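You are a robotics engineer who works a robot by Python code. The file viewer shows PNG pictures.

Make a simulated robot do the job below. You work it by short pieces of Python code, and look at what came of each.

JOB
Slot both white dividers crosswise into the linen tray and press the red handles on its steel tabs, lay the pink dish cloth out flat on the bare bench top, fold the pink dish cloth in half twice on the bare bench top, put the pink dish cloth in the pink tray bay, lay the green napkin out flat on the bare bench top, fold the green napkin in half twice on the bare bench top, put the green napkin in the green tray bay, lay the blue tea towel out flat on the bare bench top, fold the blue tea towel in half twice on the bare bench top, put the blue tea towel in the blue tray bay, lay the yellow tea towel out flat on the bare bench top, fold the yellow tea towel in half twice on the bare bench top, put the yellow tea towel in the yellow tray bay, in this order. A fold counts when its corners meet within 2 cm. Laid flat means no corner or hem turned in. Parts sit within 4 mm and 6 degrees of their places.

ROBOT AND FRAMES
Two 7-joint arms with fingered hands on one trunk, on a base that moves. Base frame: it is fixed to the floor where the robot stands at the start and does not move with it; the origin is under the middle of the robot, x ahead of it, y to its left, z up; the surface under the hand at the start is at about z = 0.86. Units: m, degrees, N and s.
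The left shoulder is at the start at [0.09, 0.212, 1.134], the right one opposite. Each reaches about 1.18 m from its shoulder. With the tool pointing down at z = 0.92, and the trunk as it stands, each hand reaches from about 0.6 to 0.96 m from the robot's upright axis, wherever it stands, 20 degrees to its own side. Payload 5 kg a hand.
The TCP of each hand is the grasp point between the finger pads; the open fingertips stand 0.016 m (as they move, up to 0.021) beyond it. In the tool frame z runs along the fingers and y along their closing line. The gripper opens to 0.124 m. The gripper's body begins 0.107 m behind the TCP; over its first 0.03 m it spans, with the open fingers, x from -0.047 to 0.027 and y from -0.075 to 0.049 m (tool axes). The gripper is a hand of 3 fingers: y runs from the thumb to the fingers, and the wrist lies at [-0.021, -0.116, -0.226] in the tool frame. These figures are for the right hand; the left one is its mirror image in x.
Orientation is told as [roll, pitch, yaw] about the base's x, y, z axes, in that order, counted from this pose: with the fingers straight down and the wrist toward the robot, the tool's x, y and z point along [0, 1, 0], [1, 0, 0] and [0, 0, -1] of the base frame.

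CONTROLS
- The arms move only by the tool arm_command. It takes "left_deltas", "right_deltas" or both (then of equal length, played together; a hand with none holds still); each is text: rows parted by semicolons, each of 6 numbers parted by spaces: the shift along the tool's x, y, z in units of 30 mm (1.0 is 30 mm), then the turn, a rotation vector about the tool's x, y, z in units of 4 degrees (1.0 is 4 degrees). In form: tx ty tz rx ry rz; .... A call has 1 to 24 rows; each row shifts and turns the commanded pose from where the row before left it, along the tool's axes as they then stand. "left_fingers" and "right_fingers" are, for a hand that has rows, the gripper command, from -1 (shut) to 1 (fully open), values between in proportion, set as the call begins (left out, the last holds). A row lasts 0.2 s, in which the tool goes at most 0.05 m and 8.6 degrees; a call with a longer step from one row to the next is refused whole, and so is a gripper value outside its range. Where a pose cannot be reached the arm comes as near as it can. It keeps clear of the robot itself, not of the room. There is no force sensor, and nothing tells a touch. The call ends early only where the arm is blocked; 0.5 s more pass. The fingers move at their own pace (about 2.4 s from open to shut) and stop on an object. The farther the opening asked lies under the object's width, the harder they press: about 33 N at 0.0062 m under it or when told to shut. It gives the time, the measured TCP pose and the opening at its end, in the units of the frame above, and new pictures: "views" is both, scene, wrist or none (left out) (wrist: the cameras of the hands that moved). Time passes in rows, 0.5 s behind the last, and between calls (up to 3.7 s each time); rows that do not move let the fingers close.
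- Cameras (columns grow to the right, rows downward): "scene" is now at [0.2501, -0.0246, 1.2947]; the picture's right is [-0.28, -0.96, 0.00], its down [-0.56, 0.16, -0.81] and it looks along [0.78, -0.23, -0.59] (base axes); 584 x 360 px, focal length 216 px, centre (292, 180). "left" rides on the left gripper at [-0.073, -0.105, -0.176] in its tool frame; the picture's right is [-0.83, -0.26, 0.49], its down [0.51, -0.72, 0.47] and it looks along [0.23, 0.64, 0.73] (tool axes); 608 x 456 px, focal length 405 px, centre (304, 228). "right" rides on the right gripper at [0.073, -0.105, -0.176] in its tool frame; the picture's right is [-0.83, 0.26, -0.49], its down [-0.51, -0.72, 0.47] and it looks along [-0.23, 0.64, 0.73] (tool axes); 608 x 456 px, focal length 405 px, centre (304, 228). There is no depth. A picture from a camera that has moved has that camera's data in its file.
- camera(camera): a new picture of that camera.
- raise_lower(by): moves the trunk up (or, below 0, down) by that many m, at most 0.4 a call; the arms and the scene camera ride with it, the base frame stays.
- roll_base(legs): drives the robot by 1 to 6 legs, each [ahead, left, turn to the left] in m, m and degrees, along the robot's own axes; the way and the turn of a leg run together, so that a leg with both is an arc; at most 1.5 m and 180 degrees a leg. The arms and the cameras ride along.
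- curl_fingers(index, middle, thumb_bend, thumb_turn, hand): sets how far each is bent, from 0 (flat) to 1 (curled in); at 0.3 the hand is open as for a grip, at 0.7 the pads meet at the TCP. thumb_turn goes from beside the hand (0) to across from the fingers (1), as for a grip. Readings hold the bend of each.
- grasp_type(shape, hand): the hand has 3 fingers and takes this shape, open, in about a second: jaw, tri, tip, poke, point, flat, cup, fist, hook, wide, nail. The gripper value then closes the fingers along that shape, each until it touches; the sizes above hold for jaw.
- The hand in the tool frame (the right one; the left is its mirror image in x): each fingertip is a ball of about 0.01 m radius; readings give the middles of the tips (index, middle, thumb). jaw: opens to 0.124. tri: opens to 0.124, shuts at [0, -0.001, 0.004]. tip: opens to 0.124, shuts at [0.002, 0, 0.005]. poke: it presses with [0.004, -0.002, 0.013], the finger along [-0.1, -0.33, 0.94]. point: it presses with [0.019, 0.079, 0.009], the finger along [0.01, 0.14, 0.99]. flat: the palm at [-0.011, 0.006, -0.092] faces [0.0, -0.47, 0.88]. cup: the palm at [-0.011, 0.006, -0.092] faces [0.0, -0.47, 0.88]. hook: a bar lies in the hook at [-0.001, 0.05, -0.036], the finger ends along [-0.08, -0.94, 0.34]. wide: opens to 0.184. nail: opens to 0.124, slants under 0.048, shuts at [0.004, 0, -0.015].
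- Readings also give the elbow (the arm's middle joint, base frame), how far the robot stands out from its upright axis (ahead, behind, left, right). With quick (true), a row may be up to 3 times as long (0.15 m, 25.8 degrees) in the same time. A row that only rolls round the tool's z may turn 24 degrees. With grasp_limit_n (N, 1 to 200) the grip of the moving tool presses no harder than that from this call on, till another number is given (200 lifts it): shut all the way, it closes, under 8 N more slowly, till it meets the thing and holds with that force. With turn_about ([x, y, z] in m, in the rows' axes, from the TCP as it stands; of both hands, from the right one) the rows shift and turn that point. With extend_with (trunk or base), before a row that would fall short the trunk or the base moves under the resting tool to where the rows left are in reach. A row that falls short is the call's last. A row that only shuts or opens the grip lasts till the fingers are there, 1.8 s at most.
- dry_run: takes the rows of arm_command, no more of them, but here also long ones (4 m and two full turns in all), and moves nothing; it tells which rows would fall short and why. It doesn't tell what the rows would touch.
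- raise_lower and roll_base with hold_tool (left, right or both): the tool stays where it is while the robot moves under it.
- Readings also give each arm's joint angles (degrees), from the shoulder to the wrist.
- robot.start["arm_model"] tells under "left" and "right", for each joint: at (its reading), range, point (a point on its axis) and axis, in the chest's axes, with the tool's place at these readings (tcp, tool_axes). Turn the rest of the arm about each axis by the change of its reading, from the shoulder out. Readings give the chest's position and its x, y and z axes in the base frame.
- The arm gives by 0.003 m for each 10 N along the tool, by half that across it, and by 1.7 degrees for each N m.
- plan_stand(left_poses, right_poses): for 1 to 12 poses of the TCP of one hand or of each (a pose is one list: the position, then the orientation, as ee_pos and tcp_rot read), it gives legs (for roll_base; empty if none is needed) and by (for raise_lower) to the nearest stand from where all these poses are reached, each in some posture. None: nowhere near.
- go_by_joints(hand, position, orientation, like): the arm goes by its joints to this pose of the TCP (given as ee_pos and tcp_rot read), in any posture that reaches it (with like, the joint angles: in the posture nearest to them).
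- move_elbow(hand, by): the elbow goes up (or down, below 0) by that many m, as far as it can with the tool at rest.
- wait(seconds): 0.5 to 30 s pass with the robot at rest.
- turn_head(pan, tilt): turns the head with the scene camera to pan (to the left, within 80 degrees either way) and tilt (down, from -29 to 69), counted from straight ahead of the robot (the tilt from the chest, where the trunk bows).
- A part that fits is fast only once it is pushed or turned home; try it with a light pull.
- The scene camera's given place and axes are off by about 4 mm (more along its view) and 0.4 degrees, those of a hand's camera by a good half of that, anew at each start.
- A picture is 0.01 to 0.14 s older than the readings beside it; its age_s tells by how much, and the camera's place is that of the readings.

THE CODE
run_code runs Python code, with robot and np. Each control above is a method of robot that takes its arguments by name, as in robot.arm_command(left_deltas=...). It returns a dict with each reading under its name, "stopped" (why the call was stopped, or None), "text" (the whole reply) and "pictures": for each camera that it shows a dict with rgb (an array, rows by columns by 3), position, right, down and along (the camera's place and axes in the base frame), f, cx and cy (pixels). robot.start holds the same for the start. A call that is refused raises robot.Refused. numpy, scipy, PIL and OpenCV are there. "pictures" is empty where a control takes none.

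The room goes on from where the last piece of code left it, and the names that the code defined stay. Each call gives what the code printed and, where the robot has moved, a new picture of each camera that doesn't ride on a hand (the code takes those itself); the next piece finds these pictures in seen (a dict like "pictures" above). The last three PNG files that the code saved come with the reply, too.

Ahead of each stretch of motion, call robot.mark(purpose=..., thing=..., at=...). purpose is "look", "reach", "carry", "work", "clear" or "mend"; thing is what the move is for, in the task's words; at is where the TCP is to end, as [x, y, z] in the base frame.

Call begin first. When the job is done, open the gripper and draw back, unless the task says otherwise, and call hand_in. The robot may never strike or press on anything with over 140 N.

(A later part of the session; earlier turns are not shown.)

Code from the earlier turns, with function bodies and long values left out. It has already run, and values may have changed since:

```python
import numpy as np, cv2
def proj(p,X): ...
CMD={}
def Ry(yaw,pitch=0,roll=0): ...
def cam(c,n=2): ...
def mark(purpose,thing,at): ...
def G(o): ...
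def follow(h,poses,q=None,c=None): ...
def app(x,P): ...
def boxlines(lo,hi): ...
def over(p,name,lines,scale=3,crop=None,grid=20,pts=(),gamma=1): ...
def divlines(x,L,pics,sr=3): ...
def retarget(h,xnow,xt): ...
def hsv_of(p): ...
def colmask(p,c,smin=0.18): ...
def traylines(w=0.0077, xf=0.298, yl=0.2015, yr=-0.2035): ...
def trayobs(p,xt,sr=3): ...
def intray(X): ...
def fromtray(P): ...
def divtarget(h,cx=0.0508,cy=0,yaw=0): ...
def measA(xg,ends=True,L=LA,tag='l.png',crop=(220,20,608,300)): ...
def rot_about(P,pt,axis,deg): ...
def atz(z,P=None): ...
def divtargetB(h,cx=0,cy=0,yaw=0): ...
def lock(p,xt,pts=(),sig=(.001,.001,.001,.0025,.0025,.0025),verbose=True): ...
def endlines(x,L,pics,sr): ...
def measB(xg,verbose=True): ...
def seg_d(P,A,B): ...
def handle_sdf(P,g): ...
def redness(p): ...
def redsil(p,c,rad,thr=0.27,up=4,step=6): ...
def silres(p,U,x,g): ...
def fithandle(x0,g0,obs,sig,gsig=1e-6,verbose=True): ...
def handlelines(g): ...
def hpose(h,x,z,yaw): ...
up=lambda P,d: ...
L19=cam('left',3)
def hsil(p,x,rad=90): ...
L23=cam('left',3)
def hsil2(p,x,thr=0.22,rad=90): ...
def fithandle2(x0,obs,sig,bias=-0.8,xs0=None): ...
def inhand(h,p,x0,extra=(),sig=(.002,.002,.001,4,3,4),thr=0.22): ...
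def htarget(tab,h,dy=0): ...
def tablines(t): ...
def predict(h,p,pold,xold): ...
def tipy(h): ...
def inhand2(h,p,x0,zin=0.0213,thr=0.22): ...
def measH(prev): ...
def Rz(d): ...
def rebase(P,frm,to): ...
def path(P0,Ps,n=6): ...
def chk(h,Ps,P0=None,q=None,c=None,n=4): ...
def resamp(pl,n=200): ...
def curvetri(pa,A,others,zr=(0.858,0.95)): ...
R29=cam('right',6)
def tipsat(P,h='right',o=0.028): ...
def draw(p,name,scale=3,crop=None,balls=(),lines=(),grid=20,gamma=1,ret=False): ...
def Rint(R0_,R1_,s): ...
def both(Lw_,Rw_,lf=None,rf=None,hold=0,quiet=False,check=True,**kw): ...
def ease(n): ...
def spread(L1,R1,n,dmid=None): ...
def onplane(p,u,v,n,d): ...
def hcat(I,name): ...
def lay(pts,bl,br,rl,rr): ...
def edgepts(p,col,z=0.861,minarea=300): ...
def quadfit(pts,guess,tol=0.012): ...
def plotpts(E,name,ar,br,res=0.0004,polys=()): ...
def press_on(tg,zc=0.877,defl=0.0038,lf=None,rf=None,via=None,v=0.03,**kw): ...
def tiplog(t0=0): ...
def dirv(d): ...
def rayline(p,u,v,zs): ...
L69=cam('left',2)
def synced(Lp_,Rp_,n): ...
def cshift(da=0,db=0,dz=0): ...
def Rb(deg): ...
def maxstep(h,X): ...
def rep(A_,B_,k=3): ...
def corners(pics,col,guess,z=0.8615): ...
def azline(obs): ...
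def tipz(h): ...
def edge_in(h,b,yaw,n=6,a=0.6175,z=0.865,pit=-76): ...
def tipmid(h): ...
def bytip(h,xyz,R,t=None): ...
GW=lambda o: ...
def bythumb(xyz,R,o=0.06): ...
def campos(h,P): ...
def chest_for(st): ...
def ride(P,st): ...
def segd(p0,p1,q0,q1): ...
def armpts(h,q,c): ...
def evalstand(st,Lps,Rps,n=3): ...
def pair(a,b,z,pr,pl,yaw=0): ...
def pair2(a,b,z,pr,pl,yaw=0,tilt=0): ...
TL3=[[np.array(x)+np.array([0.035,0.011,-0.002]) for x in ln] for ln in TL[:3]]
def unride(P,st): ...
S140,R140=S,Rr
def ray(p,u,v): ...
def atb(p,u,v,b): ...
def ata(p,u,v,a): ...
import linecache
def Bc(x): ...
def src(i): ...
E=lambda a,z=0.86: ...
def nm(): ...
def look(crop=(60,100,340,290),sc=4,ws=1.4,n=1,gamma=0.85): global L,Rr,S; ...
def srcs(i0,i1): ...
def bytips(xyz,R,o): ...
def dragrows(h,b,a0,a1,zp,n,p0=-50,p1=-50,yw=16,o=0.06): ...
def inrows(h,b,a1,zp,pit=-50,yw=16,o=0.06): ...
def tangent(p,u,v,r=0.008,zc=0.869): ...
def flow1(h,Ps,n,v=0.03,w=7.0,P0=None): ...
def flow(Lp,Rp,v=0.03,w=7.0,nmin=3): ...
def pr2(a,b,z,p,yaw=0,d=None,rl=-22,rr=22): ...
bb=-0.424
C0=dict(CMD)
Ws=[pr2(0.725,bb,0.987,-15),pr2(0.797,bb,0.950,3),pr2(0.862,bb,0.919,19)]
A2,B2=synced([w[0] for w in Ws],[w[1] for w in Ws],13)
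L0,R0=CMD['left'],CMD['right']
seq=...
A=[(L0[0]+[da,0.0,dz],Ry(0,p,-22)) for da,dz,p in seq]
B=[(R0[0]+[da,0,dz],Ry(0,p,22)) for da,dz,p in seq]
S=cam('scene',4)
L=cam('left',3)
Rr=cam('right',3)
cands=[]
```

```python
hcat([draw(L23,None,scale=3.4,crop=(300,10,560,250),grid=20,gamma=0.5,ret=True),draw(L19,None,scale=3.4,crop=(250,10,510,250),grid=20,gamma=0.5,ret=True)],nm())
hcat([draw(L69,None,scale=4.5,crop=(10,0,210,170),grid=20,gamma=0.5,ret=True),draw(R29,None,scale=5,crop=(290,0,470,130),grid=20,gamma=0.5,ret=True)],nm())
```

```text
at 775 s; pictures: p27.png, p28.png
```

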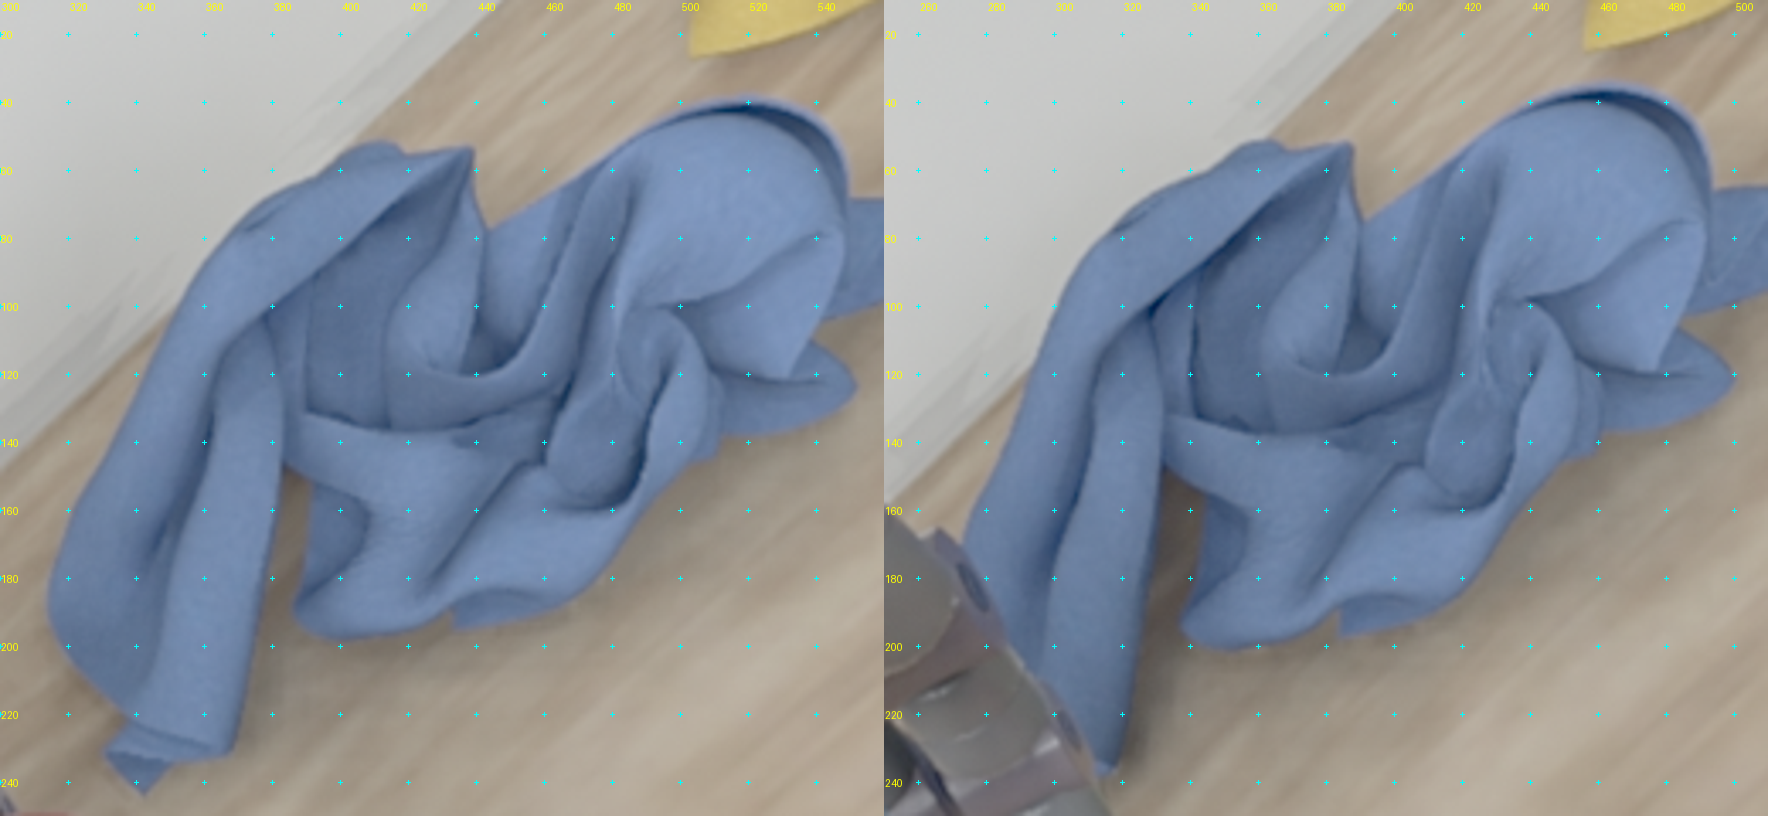

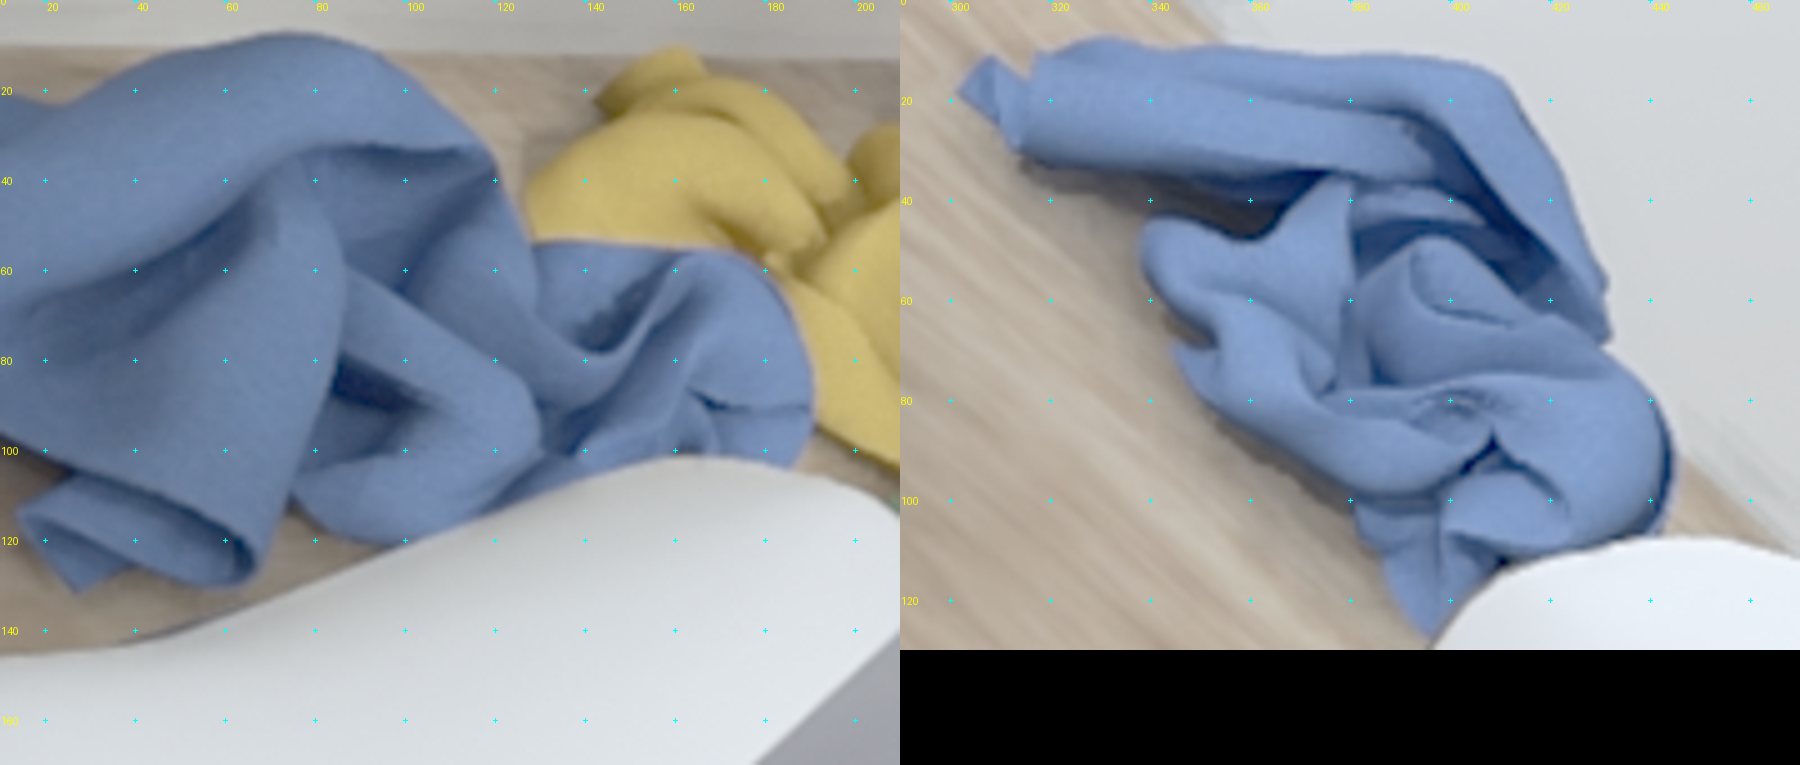

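```python
ks=sorted(int(k[4:]) for k in linecache.cache if k.startswith('code') and k[4:].isdigit()); print(ks[0],ks[-1],len(ks))
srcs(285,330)
look(crop=(0,0,584,360),sc=2.6)
```

```text
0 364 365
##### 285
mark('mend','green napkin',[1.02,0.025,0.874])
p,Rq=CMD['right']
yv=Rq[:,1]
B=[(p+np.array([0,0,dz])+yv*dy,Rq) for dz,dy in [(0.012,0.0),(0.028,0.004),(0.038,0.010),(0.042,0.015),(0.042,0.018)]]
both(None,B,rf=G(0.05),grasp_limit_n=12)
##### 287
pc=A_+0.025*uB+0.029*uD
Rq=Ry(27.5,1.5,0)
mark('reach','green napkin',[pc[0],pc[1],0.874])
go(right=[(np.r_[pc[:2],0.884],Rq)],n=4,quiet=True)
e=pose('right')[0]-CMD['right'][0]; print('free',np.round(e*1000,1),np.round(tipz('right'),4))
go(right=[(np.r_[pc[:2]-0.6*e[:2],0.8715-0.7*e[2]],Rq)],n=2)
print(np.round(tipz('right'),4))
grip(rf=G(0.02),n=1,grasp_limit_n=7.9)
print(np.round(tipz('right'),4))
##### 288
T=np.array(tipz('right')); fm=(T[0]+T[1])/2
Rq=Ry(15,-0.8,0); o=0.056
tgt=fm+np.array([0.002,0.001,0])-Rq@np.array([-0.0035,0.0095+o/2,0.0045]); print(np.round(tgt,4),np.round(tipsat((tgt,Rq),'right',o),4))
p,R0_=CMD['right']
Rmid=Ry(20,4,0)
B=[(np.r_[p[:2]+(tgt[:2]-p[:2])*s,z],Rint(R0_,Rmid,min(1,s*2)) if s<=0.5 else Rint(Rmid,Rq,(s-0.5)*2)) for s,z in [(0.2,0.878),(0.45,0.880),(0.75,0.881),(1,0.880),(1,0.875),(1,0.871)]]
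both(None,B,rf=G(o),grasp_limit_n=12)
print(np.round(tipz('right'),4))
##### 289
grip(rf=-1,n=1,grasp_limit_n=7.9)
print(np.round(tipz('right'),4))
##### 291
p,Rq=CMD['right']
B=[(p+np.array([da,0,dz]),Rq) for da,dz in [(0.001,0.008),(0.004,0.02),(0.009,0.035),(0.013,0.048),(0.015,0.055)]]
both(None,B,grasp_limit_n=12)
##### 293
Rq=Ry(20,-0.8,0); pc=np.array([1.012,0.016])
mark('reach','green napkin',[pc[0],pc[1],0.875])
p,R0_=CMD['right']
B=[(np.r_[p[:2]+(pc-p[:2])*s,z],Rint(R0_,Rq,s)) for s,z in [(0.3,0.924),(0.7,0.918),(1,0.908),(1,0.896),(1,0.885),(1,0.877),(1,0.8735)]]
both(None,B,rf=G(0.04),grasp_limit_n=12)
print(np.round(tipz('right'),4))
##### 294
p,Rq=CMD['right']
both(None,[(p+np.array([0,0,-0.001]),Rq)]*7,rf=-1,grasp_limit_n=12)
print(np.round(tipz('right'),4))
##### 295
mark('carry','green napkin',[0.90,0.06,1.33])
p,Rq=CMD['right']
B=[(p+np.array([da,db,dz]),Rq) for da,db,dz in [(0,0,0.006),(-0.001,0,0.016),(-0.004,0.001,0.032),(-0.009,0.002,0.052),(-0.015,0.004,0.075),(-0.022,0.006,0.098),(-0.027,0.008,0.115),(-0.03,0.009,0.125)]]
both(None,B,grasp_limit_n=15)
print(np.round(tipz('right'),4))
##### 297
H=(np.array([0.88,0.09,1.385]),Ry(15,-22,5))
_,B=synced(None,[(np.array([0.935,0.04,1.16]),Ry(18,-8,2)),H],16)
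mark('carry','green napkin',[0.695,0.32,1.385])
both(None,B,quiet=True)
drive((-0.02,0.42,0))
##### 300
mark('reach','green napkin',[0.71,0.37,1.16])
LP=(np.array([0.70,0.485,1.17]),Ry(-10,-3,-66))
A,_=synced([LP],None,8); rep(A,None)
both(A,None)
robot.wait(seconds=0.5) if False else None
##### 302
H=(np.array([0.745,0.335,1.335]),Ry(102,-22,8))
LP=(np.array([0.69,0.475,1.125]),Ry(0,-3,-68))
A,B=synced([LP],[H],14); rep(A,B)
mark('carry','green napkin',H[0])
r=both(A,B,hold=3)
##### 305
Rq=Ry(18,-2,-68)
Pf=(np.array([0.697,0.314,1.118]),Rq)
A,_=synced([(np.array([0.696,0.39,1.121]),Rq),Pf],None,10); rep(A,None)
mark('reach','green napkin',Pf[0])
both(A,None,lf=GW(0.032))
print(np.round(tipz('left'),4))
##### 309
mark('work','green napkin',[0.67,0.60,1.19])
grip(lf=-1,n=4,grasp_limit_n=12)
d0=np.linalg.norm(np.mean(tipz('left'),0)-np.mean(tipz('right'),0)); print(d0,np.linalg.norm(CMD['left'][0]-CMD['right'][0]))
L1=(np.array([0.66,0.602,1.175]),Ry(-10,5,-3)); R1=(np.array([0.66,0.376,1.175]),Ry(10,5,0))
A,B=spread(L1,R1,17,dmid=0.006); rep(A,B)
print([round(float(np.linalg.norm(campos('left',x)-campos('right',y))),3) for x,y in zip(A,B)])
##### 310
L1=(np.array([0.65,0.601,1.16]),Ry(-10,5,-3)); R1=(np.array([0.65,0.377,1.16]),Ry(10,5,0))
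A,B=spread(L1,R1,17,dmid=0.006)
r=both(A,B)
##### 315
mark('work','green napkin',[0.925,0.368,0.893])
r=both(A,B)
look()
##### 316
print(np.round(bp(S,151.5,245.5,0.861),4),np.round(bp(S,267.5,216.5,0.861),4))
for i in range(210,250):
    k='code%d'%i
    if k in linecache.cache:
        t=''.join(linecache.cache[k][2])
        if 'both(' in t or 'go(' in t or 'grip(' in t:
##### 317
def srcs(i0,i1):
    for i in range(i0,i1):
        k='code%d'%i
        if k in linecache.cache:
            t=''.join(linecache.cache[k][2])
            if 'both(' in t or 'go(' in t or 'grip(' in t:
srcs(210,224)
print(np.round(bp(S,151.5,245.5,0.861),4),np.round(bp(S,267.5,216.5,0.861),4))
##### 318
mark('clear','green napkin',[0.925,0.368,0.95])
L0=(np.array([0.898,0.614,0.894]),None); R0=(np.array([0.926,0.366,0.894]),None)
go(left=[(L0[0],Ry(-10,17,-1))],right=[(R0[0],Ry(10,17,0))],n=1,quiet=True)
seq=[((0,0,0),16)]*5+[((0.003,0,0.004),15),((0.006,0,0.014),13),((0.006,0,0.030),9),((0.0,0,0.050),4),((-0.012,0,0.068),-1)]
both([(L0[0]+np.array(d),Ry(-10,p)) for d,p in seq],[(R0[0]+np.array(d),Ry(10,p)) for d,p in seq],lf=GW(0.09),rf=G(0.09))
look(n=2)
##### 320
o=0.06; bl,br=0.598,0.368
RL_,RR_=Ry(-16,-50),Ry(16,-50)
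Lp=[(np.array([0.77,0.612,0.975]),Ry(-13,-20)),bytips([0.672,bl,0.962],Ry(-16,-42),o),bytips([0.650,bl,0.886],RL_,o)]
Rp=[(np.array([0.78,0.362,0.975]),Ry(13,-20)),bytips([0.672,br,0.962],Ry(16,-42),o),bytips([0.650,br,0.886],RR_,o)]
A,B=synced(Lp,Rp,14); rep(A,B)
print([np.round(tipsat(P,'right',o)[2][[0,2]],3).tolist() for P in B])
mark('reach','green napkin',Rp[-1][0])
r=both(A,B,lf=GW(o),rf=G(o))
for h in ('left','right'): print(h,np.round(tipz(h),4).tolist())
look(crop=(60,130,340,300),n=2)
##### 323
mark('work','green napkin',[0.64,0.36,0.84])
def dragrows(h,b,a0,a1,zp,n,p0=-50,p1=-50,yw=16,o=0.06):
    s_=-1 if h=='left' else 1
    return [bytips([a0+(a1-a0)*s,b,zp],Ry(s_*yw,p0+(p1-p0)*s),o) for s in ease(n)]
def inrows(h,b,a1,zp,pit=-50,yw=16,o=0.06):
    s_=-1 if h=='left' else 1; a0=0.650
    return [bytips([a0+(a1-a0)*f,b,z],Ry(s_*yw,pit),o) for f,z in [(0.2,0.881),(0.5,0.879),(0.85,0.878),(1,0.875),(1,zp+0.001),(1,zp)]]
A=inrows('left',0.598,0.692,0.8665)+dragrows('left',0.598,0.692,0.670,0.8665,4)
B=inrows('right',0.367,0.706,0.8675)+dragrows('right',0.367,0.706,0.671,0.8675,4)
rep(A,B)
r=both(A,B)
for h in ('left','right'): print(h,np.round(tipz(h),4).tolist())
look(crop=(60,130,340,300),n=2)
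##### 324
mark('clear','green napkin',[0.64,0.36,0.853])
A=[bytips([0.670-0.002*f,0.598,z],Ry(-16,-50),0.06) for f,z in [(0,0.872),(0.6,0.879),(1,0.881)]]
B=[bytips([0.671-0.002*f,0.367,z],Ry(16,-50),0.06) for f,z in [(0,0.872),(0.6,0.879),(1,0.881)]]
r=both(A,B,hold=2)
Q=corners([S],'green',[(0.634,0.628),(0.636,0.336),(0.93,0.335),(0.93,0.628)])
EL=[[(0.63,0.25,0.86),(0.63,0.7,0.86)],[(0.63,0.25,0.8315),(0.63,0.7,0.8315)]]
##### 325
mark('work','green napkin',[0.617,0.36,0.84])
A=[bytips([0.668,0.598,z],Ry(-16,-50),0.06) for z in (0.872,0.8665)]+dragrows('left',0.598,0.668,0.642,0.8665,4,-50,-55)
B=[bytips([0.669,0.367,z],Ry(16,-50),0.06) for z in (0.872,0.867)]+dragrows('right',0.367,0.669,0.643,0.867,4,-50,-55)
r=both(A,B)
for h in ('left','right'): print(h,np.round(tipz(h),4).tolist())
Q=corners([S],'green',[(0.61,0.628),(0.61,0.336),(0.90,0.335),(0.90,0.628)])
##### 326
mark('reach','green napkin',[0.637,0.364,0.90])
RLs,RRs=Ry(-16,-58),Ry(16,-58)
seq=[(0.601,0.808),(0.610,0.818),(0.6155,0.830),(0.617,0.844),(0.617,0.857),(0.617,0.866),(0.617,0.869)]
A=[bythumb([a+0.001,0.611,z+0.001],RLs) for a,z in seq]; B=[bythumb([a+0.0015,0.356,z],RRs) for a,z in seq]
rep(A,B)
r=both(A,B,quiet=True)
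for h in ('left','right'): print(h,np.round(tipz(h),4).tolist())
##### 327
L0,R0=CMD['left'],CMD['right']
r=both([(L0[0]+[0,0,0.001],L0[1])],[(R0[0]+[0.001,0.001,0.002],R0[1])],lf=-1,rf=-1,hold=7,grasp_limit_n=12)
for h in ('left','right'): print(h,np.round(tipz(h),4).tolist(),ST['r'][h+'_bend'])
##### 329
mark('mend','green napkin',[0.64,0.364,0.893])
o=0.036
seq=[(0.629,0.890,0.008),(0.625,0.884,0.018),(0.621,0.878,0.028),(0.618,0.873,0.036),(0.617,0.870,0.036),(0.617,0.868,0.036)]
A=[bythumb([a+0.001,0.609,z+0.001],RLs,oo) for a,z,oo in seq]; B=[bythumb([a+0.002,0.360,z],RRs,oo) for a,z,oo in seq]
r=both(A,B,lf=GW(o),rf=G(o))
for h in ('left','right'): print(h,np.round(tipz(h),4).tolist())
at 775 s; pictures: p29.png, p30.png
```

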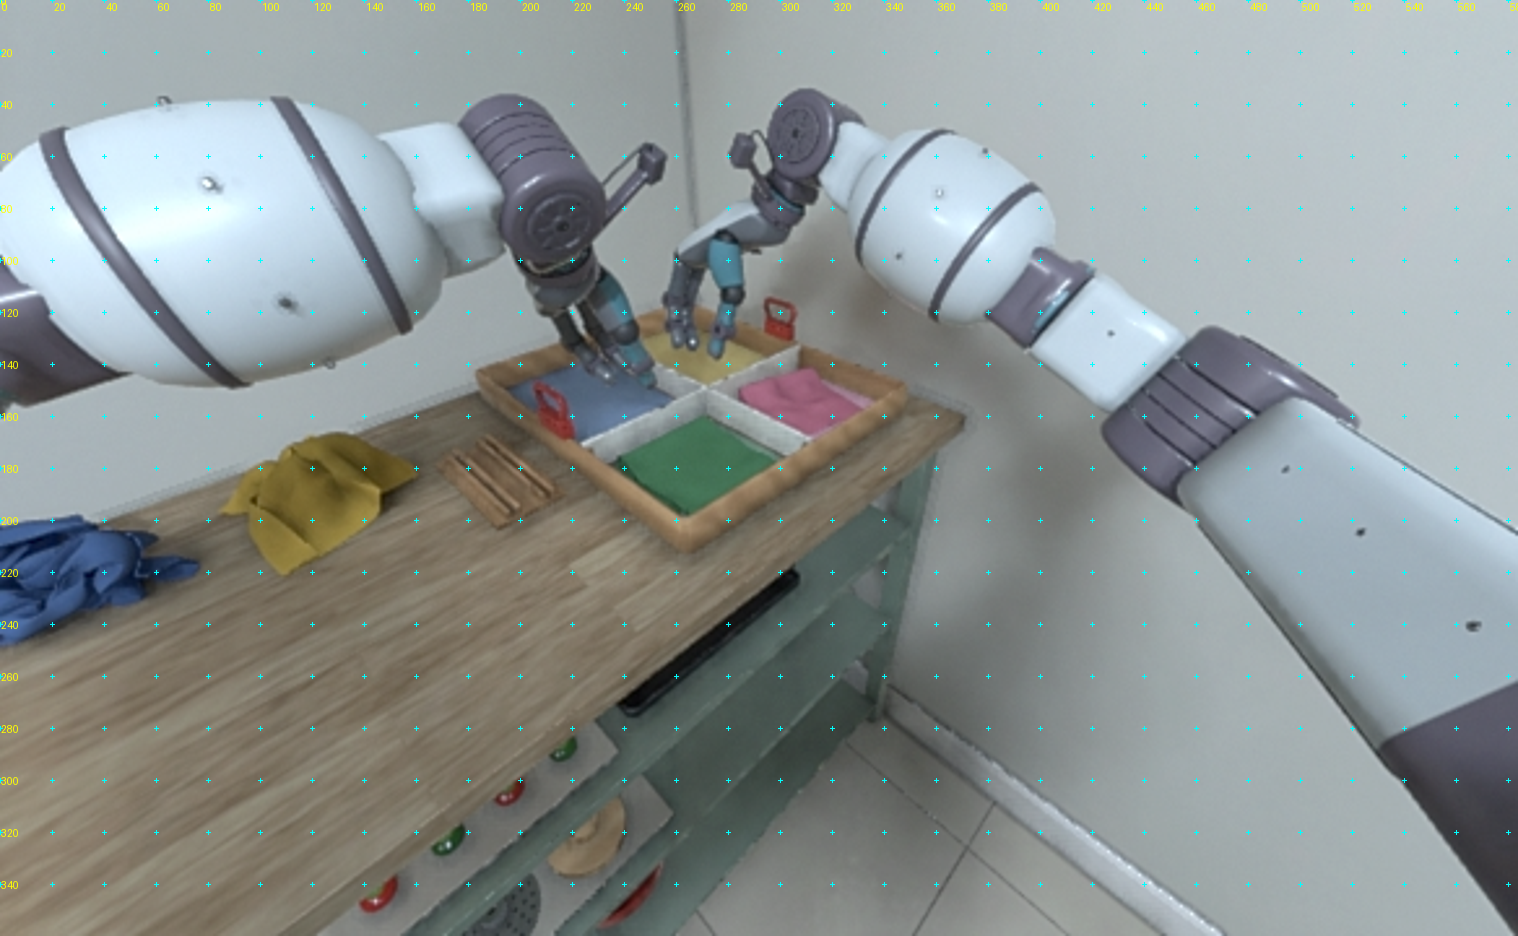

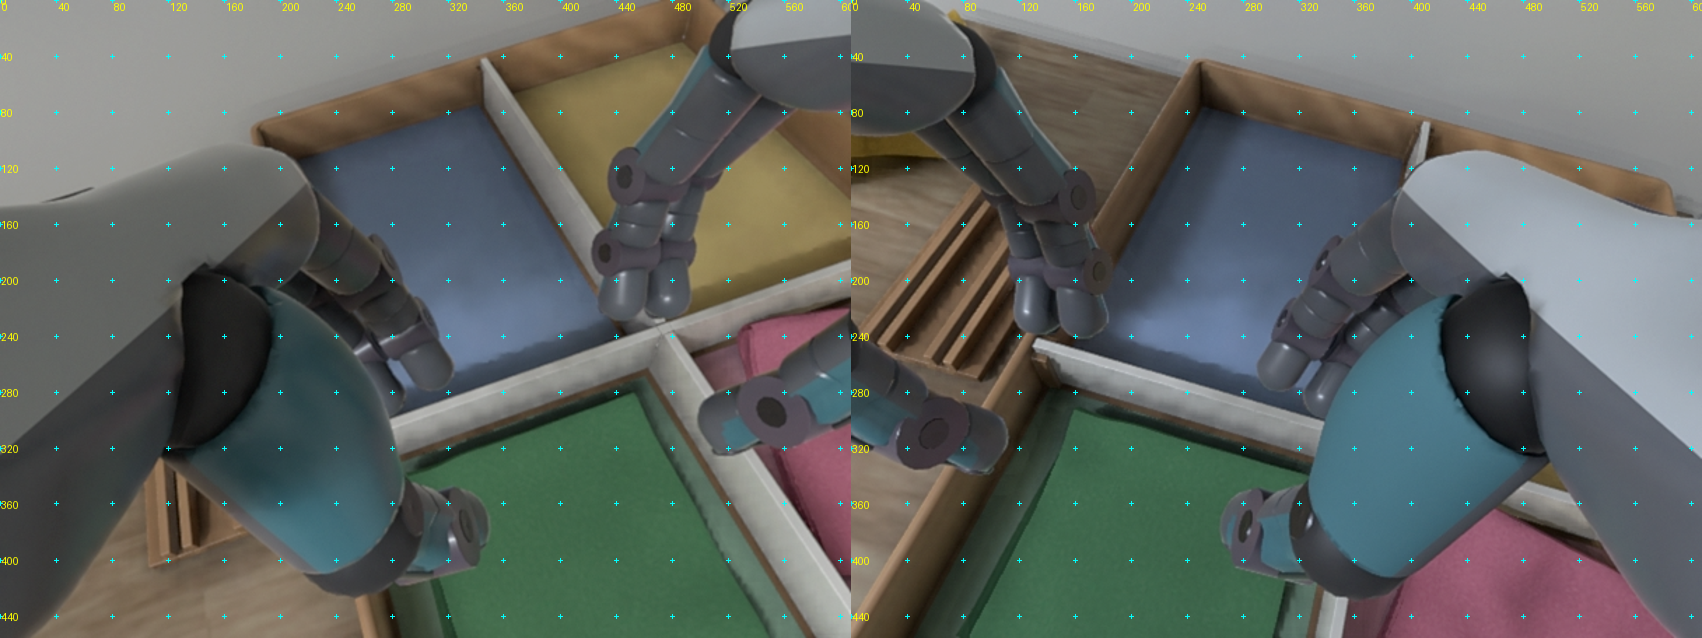

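```python
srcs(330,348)
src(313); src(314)
S=cam('scene',4)
draw(S,nm(),scale=9,crop=(0,150,170,260),gamma=0.8,grid=20)
draw(S,nm(),scale=9,crop=(220,130,360,225),gamma=0.8,grid=20)
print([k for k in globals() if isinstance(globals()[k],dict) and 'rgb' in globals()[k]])
```

```text
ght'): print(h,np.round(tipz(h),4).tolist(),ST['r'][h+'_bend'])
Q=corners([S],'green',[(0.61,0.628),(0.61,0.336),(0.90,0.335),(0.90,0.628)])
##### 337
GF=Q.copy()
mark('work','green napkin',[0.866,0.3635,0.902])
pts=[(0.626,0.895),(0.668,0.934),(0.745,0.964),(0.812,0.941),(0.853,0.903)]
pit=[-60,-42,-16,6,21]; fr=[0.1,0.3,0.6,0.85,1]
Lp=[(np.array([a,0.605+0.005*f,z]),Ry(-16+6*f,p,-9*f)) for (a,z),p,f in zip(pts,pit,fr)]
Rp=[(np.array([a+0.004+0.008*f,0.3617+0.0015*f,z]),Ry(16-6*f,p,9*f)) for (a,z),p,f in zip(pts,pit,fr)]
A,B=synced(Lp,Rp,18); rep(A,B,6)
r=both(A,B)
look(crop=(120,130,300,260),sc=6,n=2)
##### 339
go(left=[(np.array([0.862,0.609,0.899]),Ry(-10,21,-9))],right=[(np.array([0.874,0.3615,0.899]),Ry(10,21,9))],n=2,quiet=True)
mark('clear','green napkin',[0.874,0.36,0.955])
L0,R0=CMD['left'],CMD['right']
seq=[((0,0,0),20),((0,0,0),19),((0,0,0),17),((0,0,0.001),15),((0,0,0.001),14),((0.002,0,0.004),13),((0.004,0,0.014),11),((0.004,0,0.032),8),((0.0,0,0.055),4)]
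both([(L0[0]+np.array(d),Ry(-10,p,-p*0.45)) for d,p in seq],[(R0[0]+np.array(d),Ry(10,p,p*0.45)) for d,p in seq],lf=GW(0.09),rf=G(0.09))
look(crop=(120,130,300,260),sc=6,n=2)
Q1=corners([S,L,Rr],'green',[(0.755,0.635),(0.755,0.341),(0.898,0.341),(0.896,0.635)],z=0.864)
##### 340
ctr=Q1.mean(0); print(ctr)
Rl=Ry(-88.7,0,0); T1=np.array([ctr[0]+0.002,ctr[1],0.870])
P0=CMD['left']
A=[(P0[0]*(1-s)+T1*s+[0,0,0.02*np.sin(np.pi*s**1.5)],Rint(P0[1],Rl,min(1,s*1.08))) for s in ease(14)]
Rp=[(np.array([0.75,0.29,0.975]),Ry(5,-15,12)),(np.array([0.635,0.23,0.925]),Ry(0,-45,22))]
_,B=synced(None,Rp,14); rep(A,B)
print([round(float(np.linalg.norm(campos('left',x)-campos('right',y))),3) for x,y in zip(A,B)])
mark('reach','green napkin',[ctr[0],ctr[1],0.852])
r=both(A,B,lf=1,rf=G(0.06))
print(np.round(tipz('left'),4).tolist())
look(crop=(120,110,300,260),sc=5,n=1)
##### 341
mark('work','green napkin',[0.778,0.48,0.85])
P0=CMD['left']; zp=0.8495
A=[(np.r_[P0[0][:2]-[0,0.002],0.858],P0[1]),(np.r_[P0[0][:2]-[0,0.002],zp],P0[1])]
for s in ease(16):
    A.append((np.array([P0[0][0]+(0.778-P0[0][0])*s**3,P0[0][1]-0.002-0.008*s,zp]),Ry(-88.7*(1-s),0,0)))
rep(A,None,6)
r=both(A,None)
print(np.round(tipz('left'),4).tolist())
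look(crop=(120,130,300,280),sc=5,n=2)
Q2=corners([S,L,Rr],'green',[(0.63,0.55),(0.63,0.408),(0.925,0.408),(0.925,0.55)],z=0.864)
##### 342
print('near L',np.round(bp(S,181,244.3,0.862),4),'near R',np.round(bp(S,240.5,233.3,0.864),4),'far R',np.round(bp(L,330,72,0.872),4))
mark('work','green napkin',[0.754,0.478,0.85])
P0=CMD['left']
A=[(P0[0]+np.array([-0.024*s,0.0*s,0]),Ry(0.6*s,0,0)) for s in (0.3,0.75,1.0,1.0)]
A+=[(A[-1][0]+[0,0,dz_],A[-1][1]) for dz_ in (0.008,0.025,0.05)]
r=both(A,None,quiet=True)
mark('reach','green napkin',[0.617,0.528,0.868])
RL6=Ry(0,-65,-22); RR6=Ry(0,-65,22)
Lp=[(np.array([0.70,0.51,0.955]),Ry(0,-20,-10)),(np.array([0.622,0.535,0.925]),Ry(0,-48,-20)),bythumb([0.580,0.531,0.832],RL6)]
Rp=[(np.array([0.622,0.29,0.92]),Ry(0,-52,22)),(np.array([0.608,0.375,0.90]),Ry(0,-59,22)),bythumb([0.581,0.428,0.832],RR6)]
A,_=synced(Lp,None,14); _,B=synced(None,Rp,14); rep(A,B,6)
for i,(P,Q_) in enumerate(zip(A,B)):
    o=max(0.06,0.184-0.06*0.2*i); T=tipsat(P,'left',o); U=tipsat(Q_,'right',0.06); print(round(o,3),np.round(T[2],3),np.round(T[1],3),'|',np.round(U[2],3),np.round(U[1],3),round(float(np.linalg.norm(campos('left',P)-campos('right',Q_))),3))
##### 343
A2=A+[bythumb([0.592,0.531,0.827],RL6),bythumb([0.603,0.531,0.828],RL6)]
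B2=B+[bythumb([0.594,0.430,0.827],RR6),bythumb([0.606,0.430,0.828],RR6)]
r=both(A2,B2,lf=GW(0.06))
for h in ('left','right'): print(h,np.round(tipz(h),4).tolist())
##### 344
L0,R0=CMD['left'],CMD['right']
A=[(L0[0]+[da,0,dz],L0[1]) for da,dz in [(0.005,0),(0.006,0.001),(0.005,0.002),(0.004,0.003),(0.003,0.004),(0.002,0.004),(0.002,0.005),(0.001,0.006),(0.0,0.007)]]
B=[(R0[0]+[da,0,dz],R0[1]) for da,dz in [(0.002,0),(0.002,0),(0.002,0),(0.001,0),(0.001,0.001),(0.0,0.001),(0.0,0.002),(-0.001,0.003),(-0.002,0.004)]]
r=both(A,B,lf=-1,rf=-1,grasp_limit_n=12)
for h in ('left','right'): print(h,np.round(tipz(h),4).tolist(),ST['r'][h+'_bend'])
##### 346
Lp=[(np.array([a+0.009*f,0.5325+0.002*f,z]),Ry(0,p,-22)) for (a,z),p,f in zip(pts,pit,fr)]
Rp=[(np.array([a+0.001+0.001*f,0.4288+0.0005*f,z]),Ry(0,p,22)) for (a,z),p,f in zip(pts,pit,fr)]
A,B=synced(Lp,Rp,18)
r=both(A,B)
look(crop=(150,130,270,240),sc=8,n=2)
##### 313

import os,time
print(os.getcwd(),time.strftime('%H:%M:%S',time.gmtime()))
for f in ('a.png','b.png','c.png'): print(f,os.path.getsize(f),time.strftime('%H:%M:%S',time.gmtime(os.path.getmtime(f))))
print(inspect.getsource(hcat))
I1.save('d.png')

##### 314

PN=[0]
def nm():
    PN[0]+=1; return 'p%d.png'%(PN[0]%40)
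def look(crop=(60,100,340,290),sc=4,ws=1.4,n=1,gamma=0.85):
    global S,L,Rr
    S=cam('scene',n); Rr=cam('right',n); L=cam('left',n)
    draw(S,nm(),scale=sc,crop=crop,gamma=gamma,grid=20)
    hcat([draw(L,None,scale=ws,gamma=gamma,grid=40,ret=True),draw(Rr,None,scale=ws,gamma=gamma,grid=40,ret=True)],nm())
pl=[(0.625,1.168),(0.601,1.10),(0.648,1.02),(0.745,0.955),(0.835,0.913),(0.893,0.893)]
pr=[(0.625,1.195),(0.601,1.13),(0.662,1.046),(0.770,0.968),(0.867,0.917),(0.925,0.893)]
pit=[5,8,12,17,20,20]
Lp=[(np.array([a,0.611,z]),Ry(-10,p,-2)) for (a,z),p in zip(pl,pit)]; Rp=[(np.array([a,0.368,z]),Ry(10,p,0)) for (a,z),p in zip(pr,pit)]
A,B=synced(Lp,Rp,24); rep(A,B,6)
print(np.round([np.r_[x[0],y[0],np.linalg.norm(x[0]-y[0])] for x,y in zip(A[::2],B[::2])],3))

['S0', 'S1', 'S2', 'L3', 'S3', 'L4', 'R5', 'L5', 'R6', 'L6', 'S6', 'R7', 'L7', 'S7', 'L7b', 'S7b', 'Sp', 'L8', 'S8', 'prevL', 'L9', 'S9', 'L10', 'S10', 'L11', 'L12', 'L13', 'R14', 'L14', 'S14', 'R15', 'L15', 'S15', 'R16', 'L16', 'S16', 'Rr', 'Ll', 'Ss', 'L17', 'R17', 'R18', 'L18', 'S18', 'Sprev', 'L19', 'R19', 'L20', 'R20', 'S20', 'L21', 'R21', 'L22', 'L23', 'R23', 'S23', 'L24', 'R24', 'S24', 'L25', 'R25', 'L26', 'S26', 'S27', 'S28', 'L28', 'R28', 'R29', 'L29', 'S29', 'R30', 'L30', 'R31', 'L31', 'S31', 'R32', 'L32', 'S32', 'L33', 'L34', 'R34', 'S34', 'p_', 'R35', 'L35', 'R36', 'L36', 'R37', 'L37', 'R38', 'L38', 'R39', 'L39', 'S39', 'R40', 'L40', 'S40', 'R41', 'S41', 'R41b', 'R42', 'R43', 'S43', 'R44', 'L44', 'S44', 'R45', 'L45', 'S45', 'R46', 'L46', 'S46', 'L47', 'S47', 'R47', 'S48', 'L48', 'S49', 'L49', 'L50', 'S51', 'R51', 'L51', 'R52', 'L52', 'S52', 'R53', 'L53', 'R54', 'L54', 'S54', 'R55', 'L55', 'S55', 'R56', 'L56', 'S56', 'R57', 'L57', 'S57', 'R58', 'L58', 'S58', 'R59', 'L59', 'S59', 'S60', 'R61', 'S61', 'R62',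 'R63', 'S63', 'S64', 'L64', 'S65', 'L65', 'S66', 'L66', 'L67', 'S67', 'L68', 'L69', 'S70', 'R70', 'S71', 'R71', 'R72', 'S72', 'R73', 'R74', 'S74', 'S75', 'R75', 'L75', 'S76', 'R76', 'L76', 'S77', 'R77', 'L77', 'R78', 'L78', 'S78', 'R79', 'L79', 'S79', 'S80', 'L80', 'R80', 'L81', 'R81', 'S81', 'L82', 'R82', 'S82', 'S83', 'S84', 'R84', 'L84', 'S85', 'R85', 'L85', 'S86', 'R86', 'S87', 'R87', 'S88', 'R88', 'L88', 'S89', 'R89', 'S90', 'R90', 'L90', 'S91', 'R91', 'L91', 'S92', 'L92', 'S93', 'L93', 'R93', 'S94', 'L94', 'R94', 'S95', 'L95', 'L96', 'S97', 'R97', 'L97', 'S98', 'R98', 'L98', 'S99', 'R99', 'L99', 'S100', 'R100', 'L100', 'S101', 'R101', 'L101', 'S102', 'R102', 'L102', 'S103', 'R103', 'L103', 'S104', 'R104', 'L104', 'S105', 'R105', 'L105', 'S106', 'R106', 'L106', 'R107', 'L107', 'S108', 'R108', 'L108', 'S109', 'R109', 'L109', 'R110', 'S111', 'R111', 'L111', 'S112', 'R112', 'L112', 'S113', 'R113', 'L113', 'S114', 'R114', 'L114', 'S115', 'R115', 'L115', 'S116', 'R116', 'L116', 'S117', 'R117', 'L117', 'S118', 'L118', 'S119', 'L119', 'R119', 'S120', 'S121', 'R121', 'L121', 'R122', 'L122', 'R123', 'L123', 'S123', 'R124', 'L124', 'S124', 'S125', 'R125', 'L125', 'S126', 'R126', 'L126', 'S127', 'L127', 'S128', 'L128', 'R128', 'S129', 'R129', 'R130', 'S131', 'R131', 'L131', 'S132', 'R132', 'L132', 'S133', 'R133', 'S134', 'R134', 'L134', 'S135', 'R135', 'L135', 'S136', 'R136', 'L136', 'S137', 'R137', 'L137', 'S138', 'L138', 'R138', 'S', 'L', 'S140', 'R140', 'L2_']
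at 775 s; pictures: p31.png, p32.png
```

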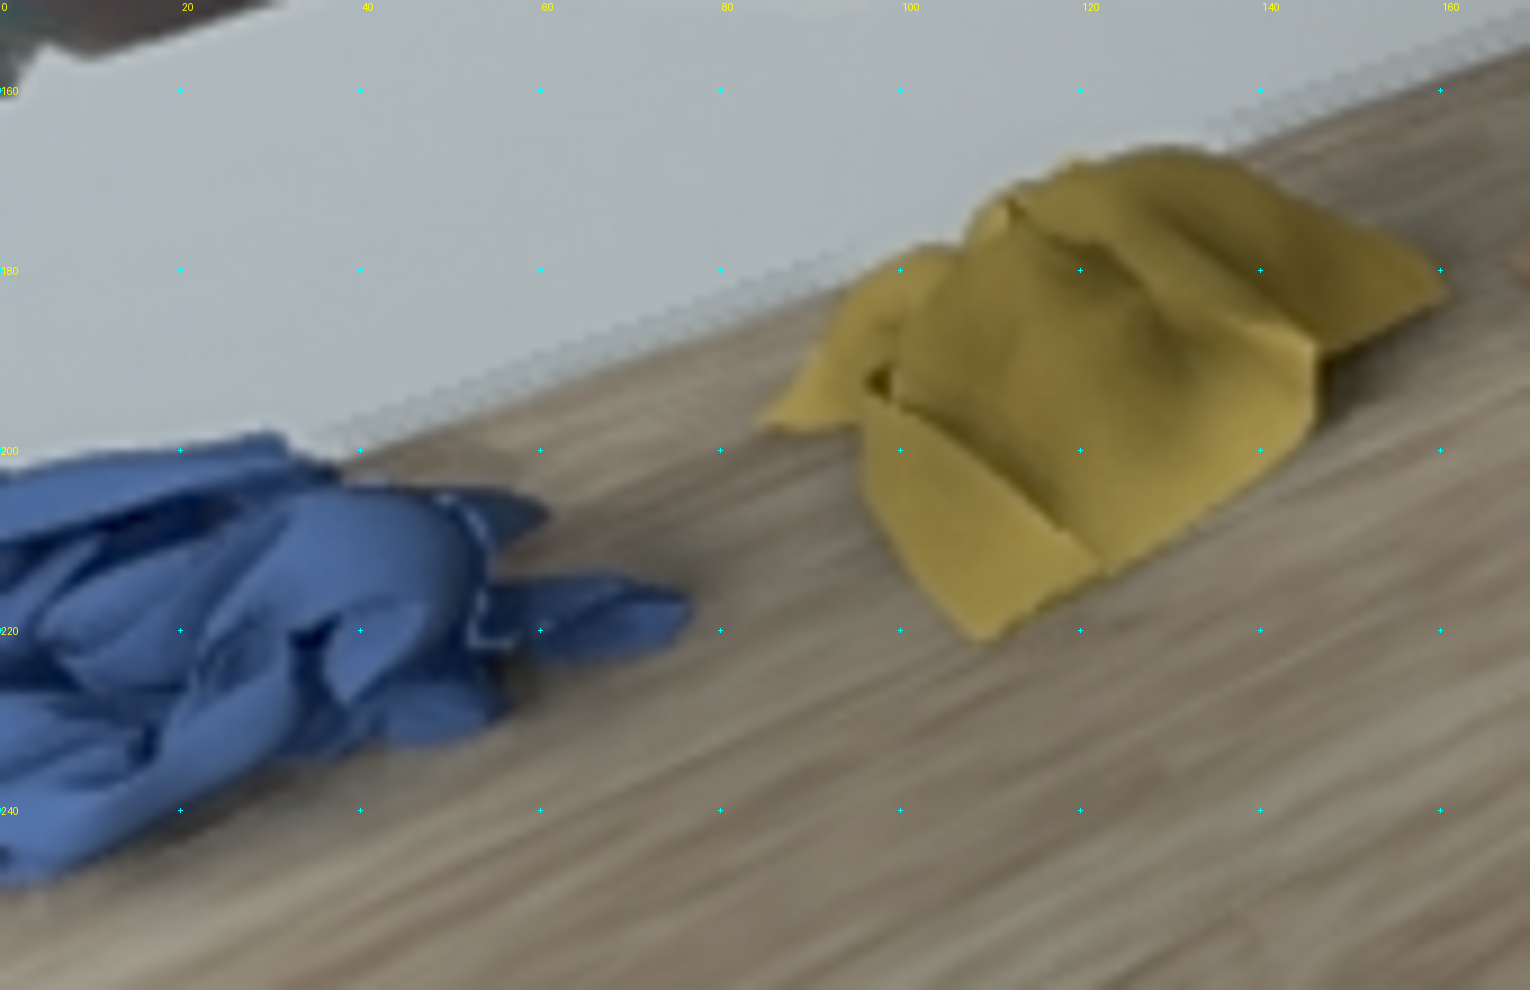

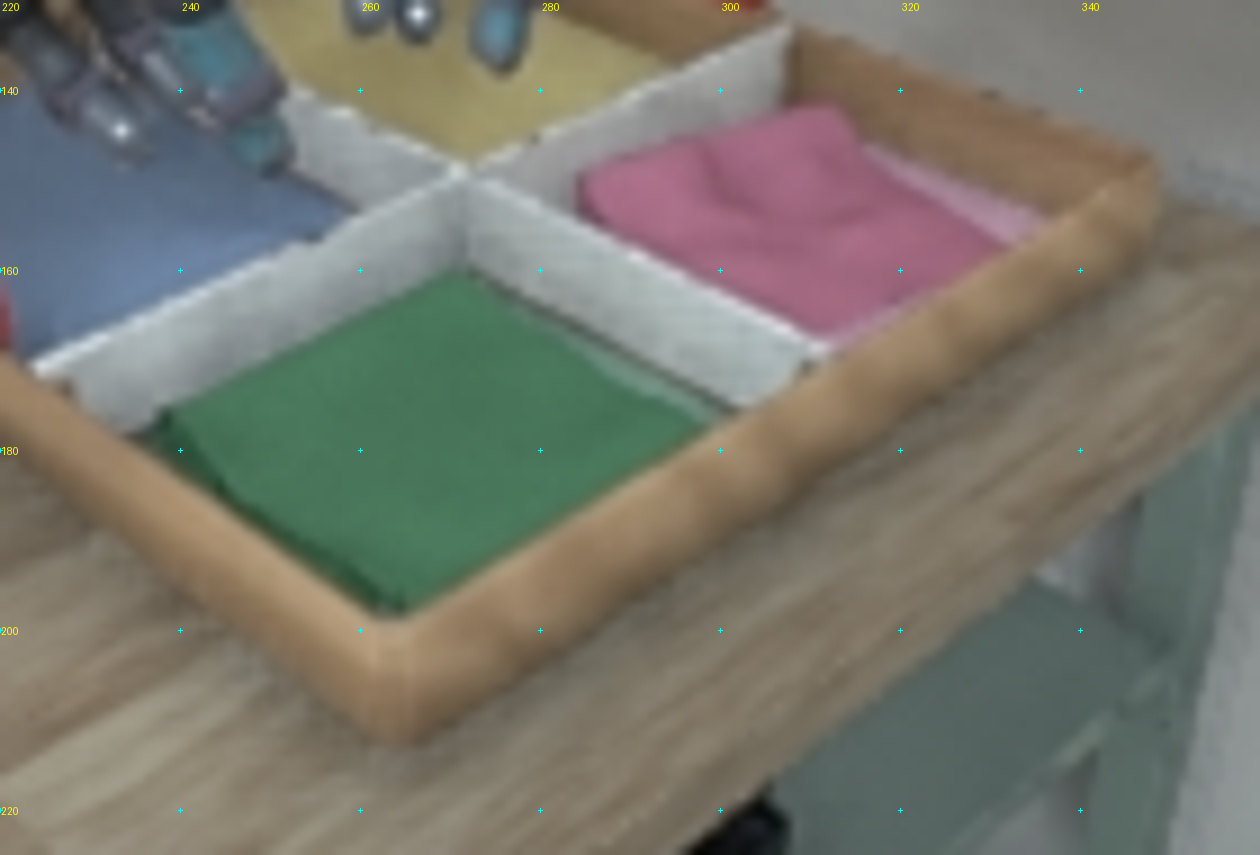

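```python
Lp=[(np.array([0.83,-0.355,1.06]),Ry(-5,5,-15)),(np.array([0.775,-0.27,1.10]),Ry(-10,0,-5))]
Rp=[(np.array([0.82,-0.47,1.05]),Ry(0,7,15)),(np.array([0.765,-0.44,1.06]),Ry(0,5,5))]
A,B=flow(Lp,Rp,v=0.025); rep(A,B,20)
print([round(float(np.linalg.norm(campos('left',x)-campos('right',y))),3) for x,y in zip(A,B)])
mark('clear','green napkin',Rp[-1][0])
r=both(A,B)
look(crop=(0,80,400,300),sc=3.5,n=2)
```

```text
left step (np.float64(0.023), np.float64(3.2)) [[131, 27, -86, 95, 64, -82, 104], [141, 32, -86, 110, 71, -96, 95]] e 0.0002
right step (np.float64(0.016), np.float64(2.6)) [[113, 35, -56, 73, 87, -80, 14], [116, 44, -59, 97, 78, -85, 24]] e 0.0002
[0.095, 0.09, 0.085, 0.082, 0.081, 0.08, 0.08, 0.081, 0.082]
t 777.1 stopped: None base [  0.1279   0.0651 -27.4   ] chest z 1.1474
  left [ 0.7742 -0.2676  1.0996] [ -5.   -0.3 -10.1] open 0.0412 elb [0.77 0.22 1.26] q [141  32 -87 111  70 -96  95] err [-0.8  2.4 -0.4]
  right [ 0.7651 -0.4402  1.0607] [5.  4.8 0. ] open 0.0428 elb [ 0.29 -0.61  1.1 ] q [115  44 -59  97  78 -84  24] err [ 0.1 -0.2  0.7]
at 777 s; pictures: scene, p33.png, p34.png
```

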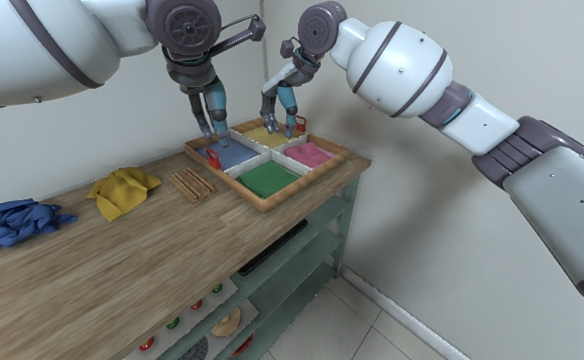

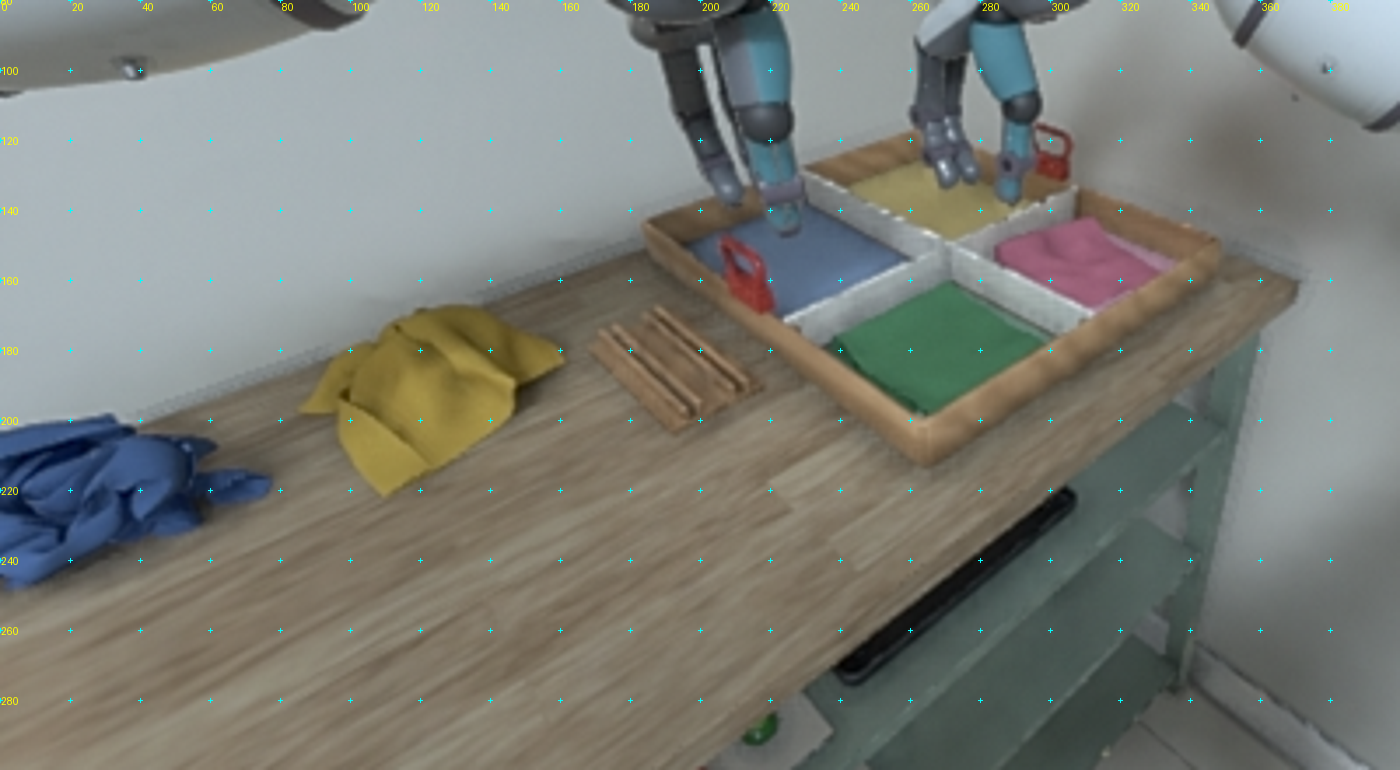

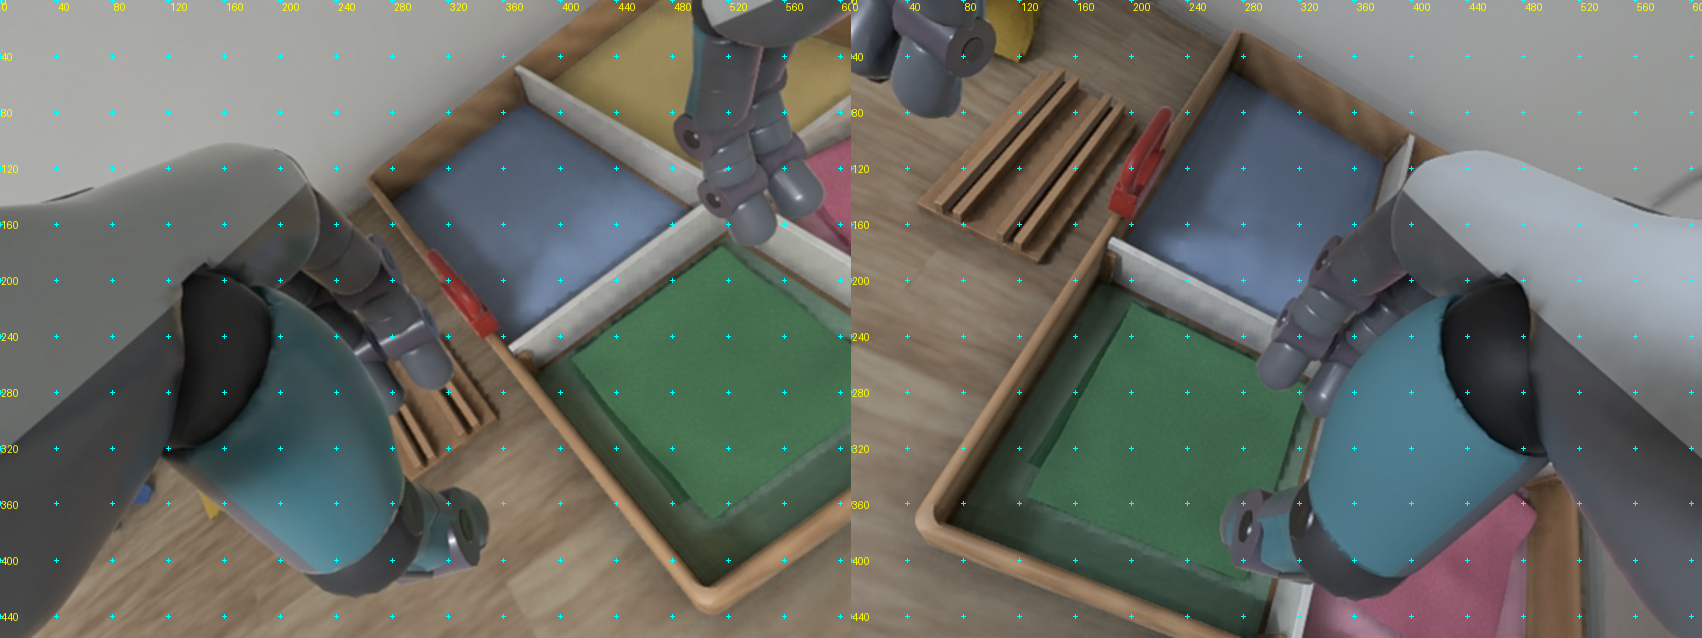

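```python
S141,L141,R141=S,L,Rr
hcat([draw(Rr,None,scale=5,crop=(90,200,260,420),gamma=0.6,grid=20,ret=True),draw(L,None,scale=5,crop=(390,200,560,420),gamma=0.6,grid=20,ret=True)],nm())
```

```text
at 777 s; pictures: p35.png
```

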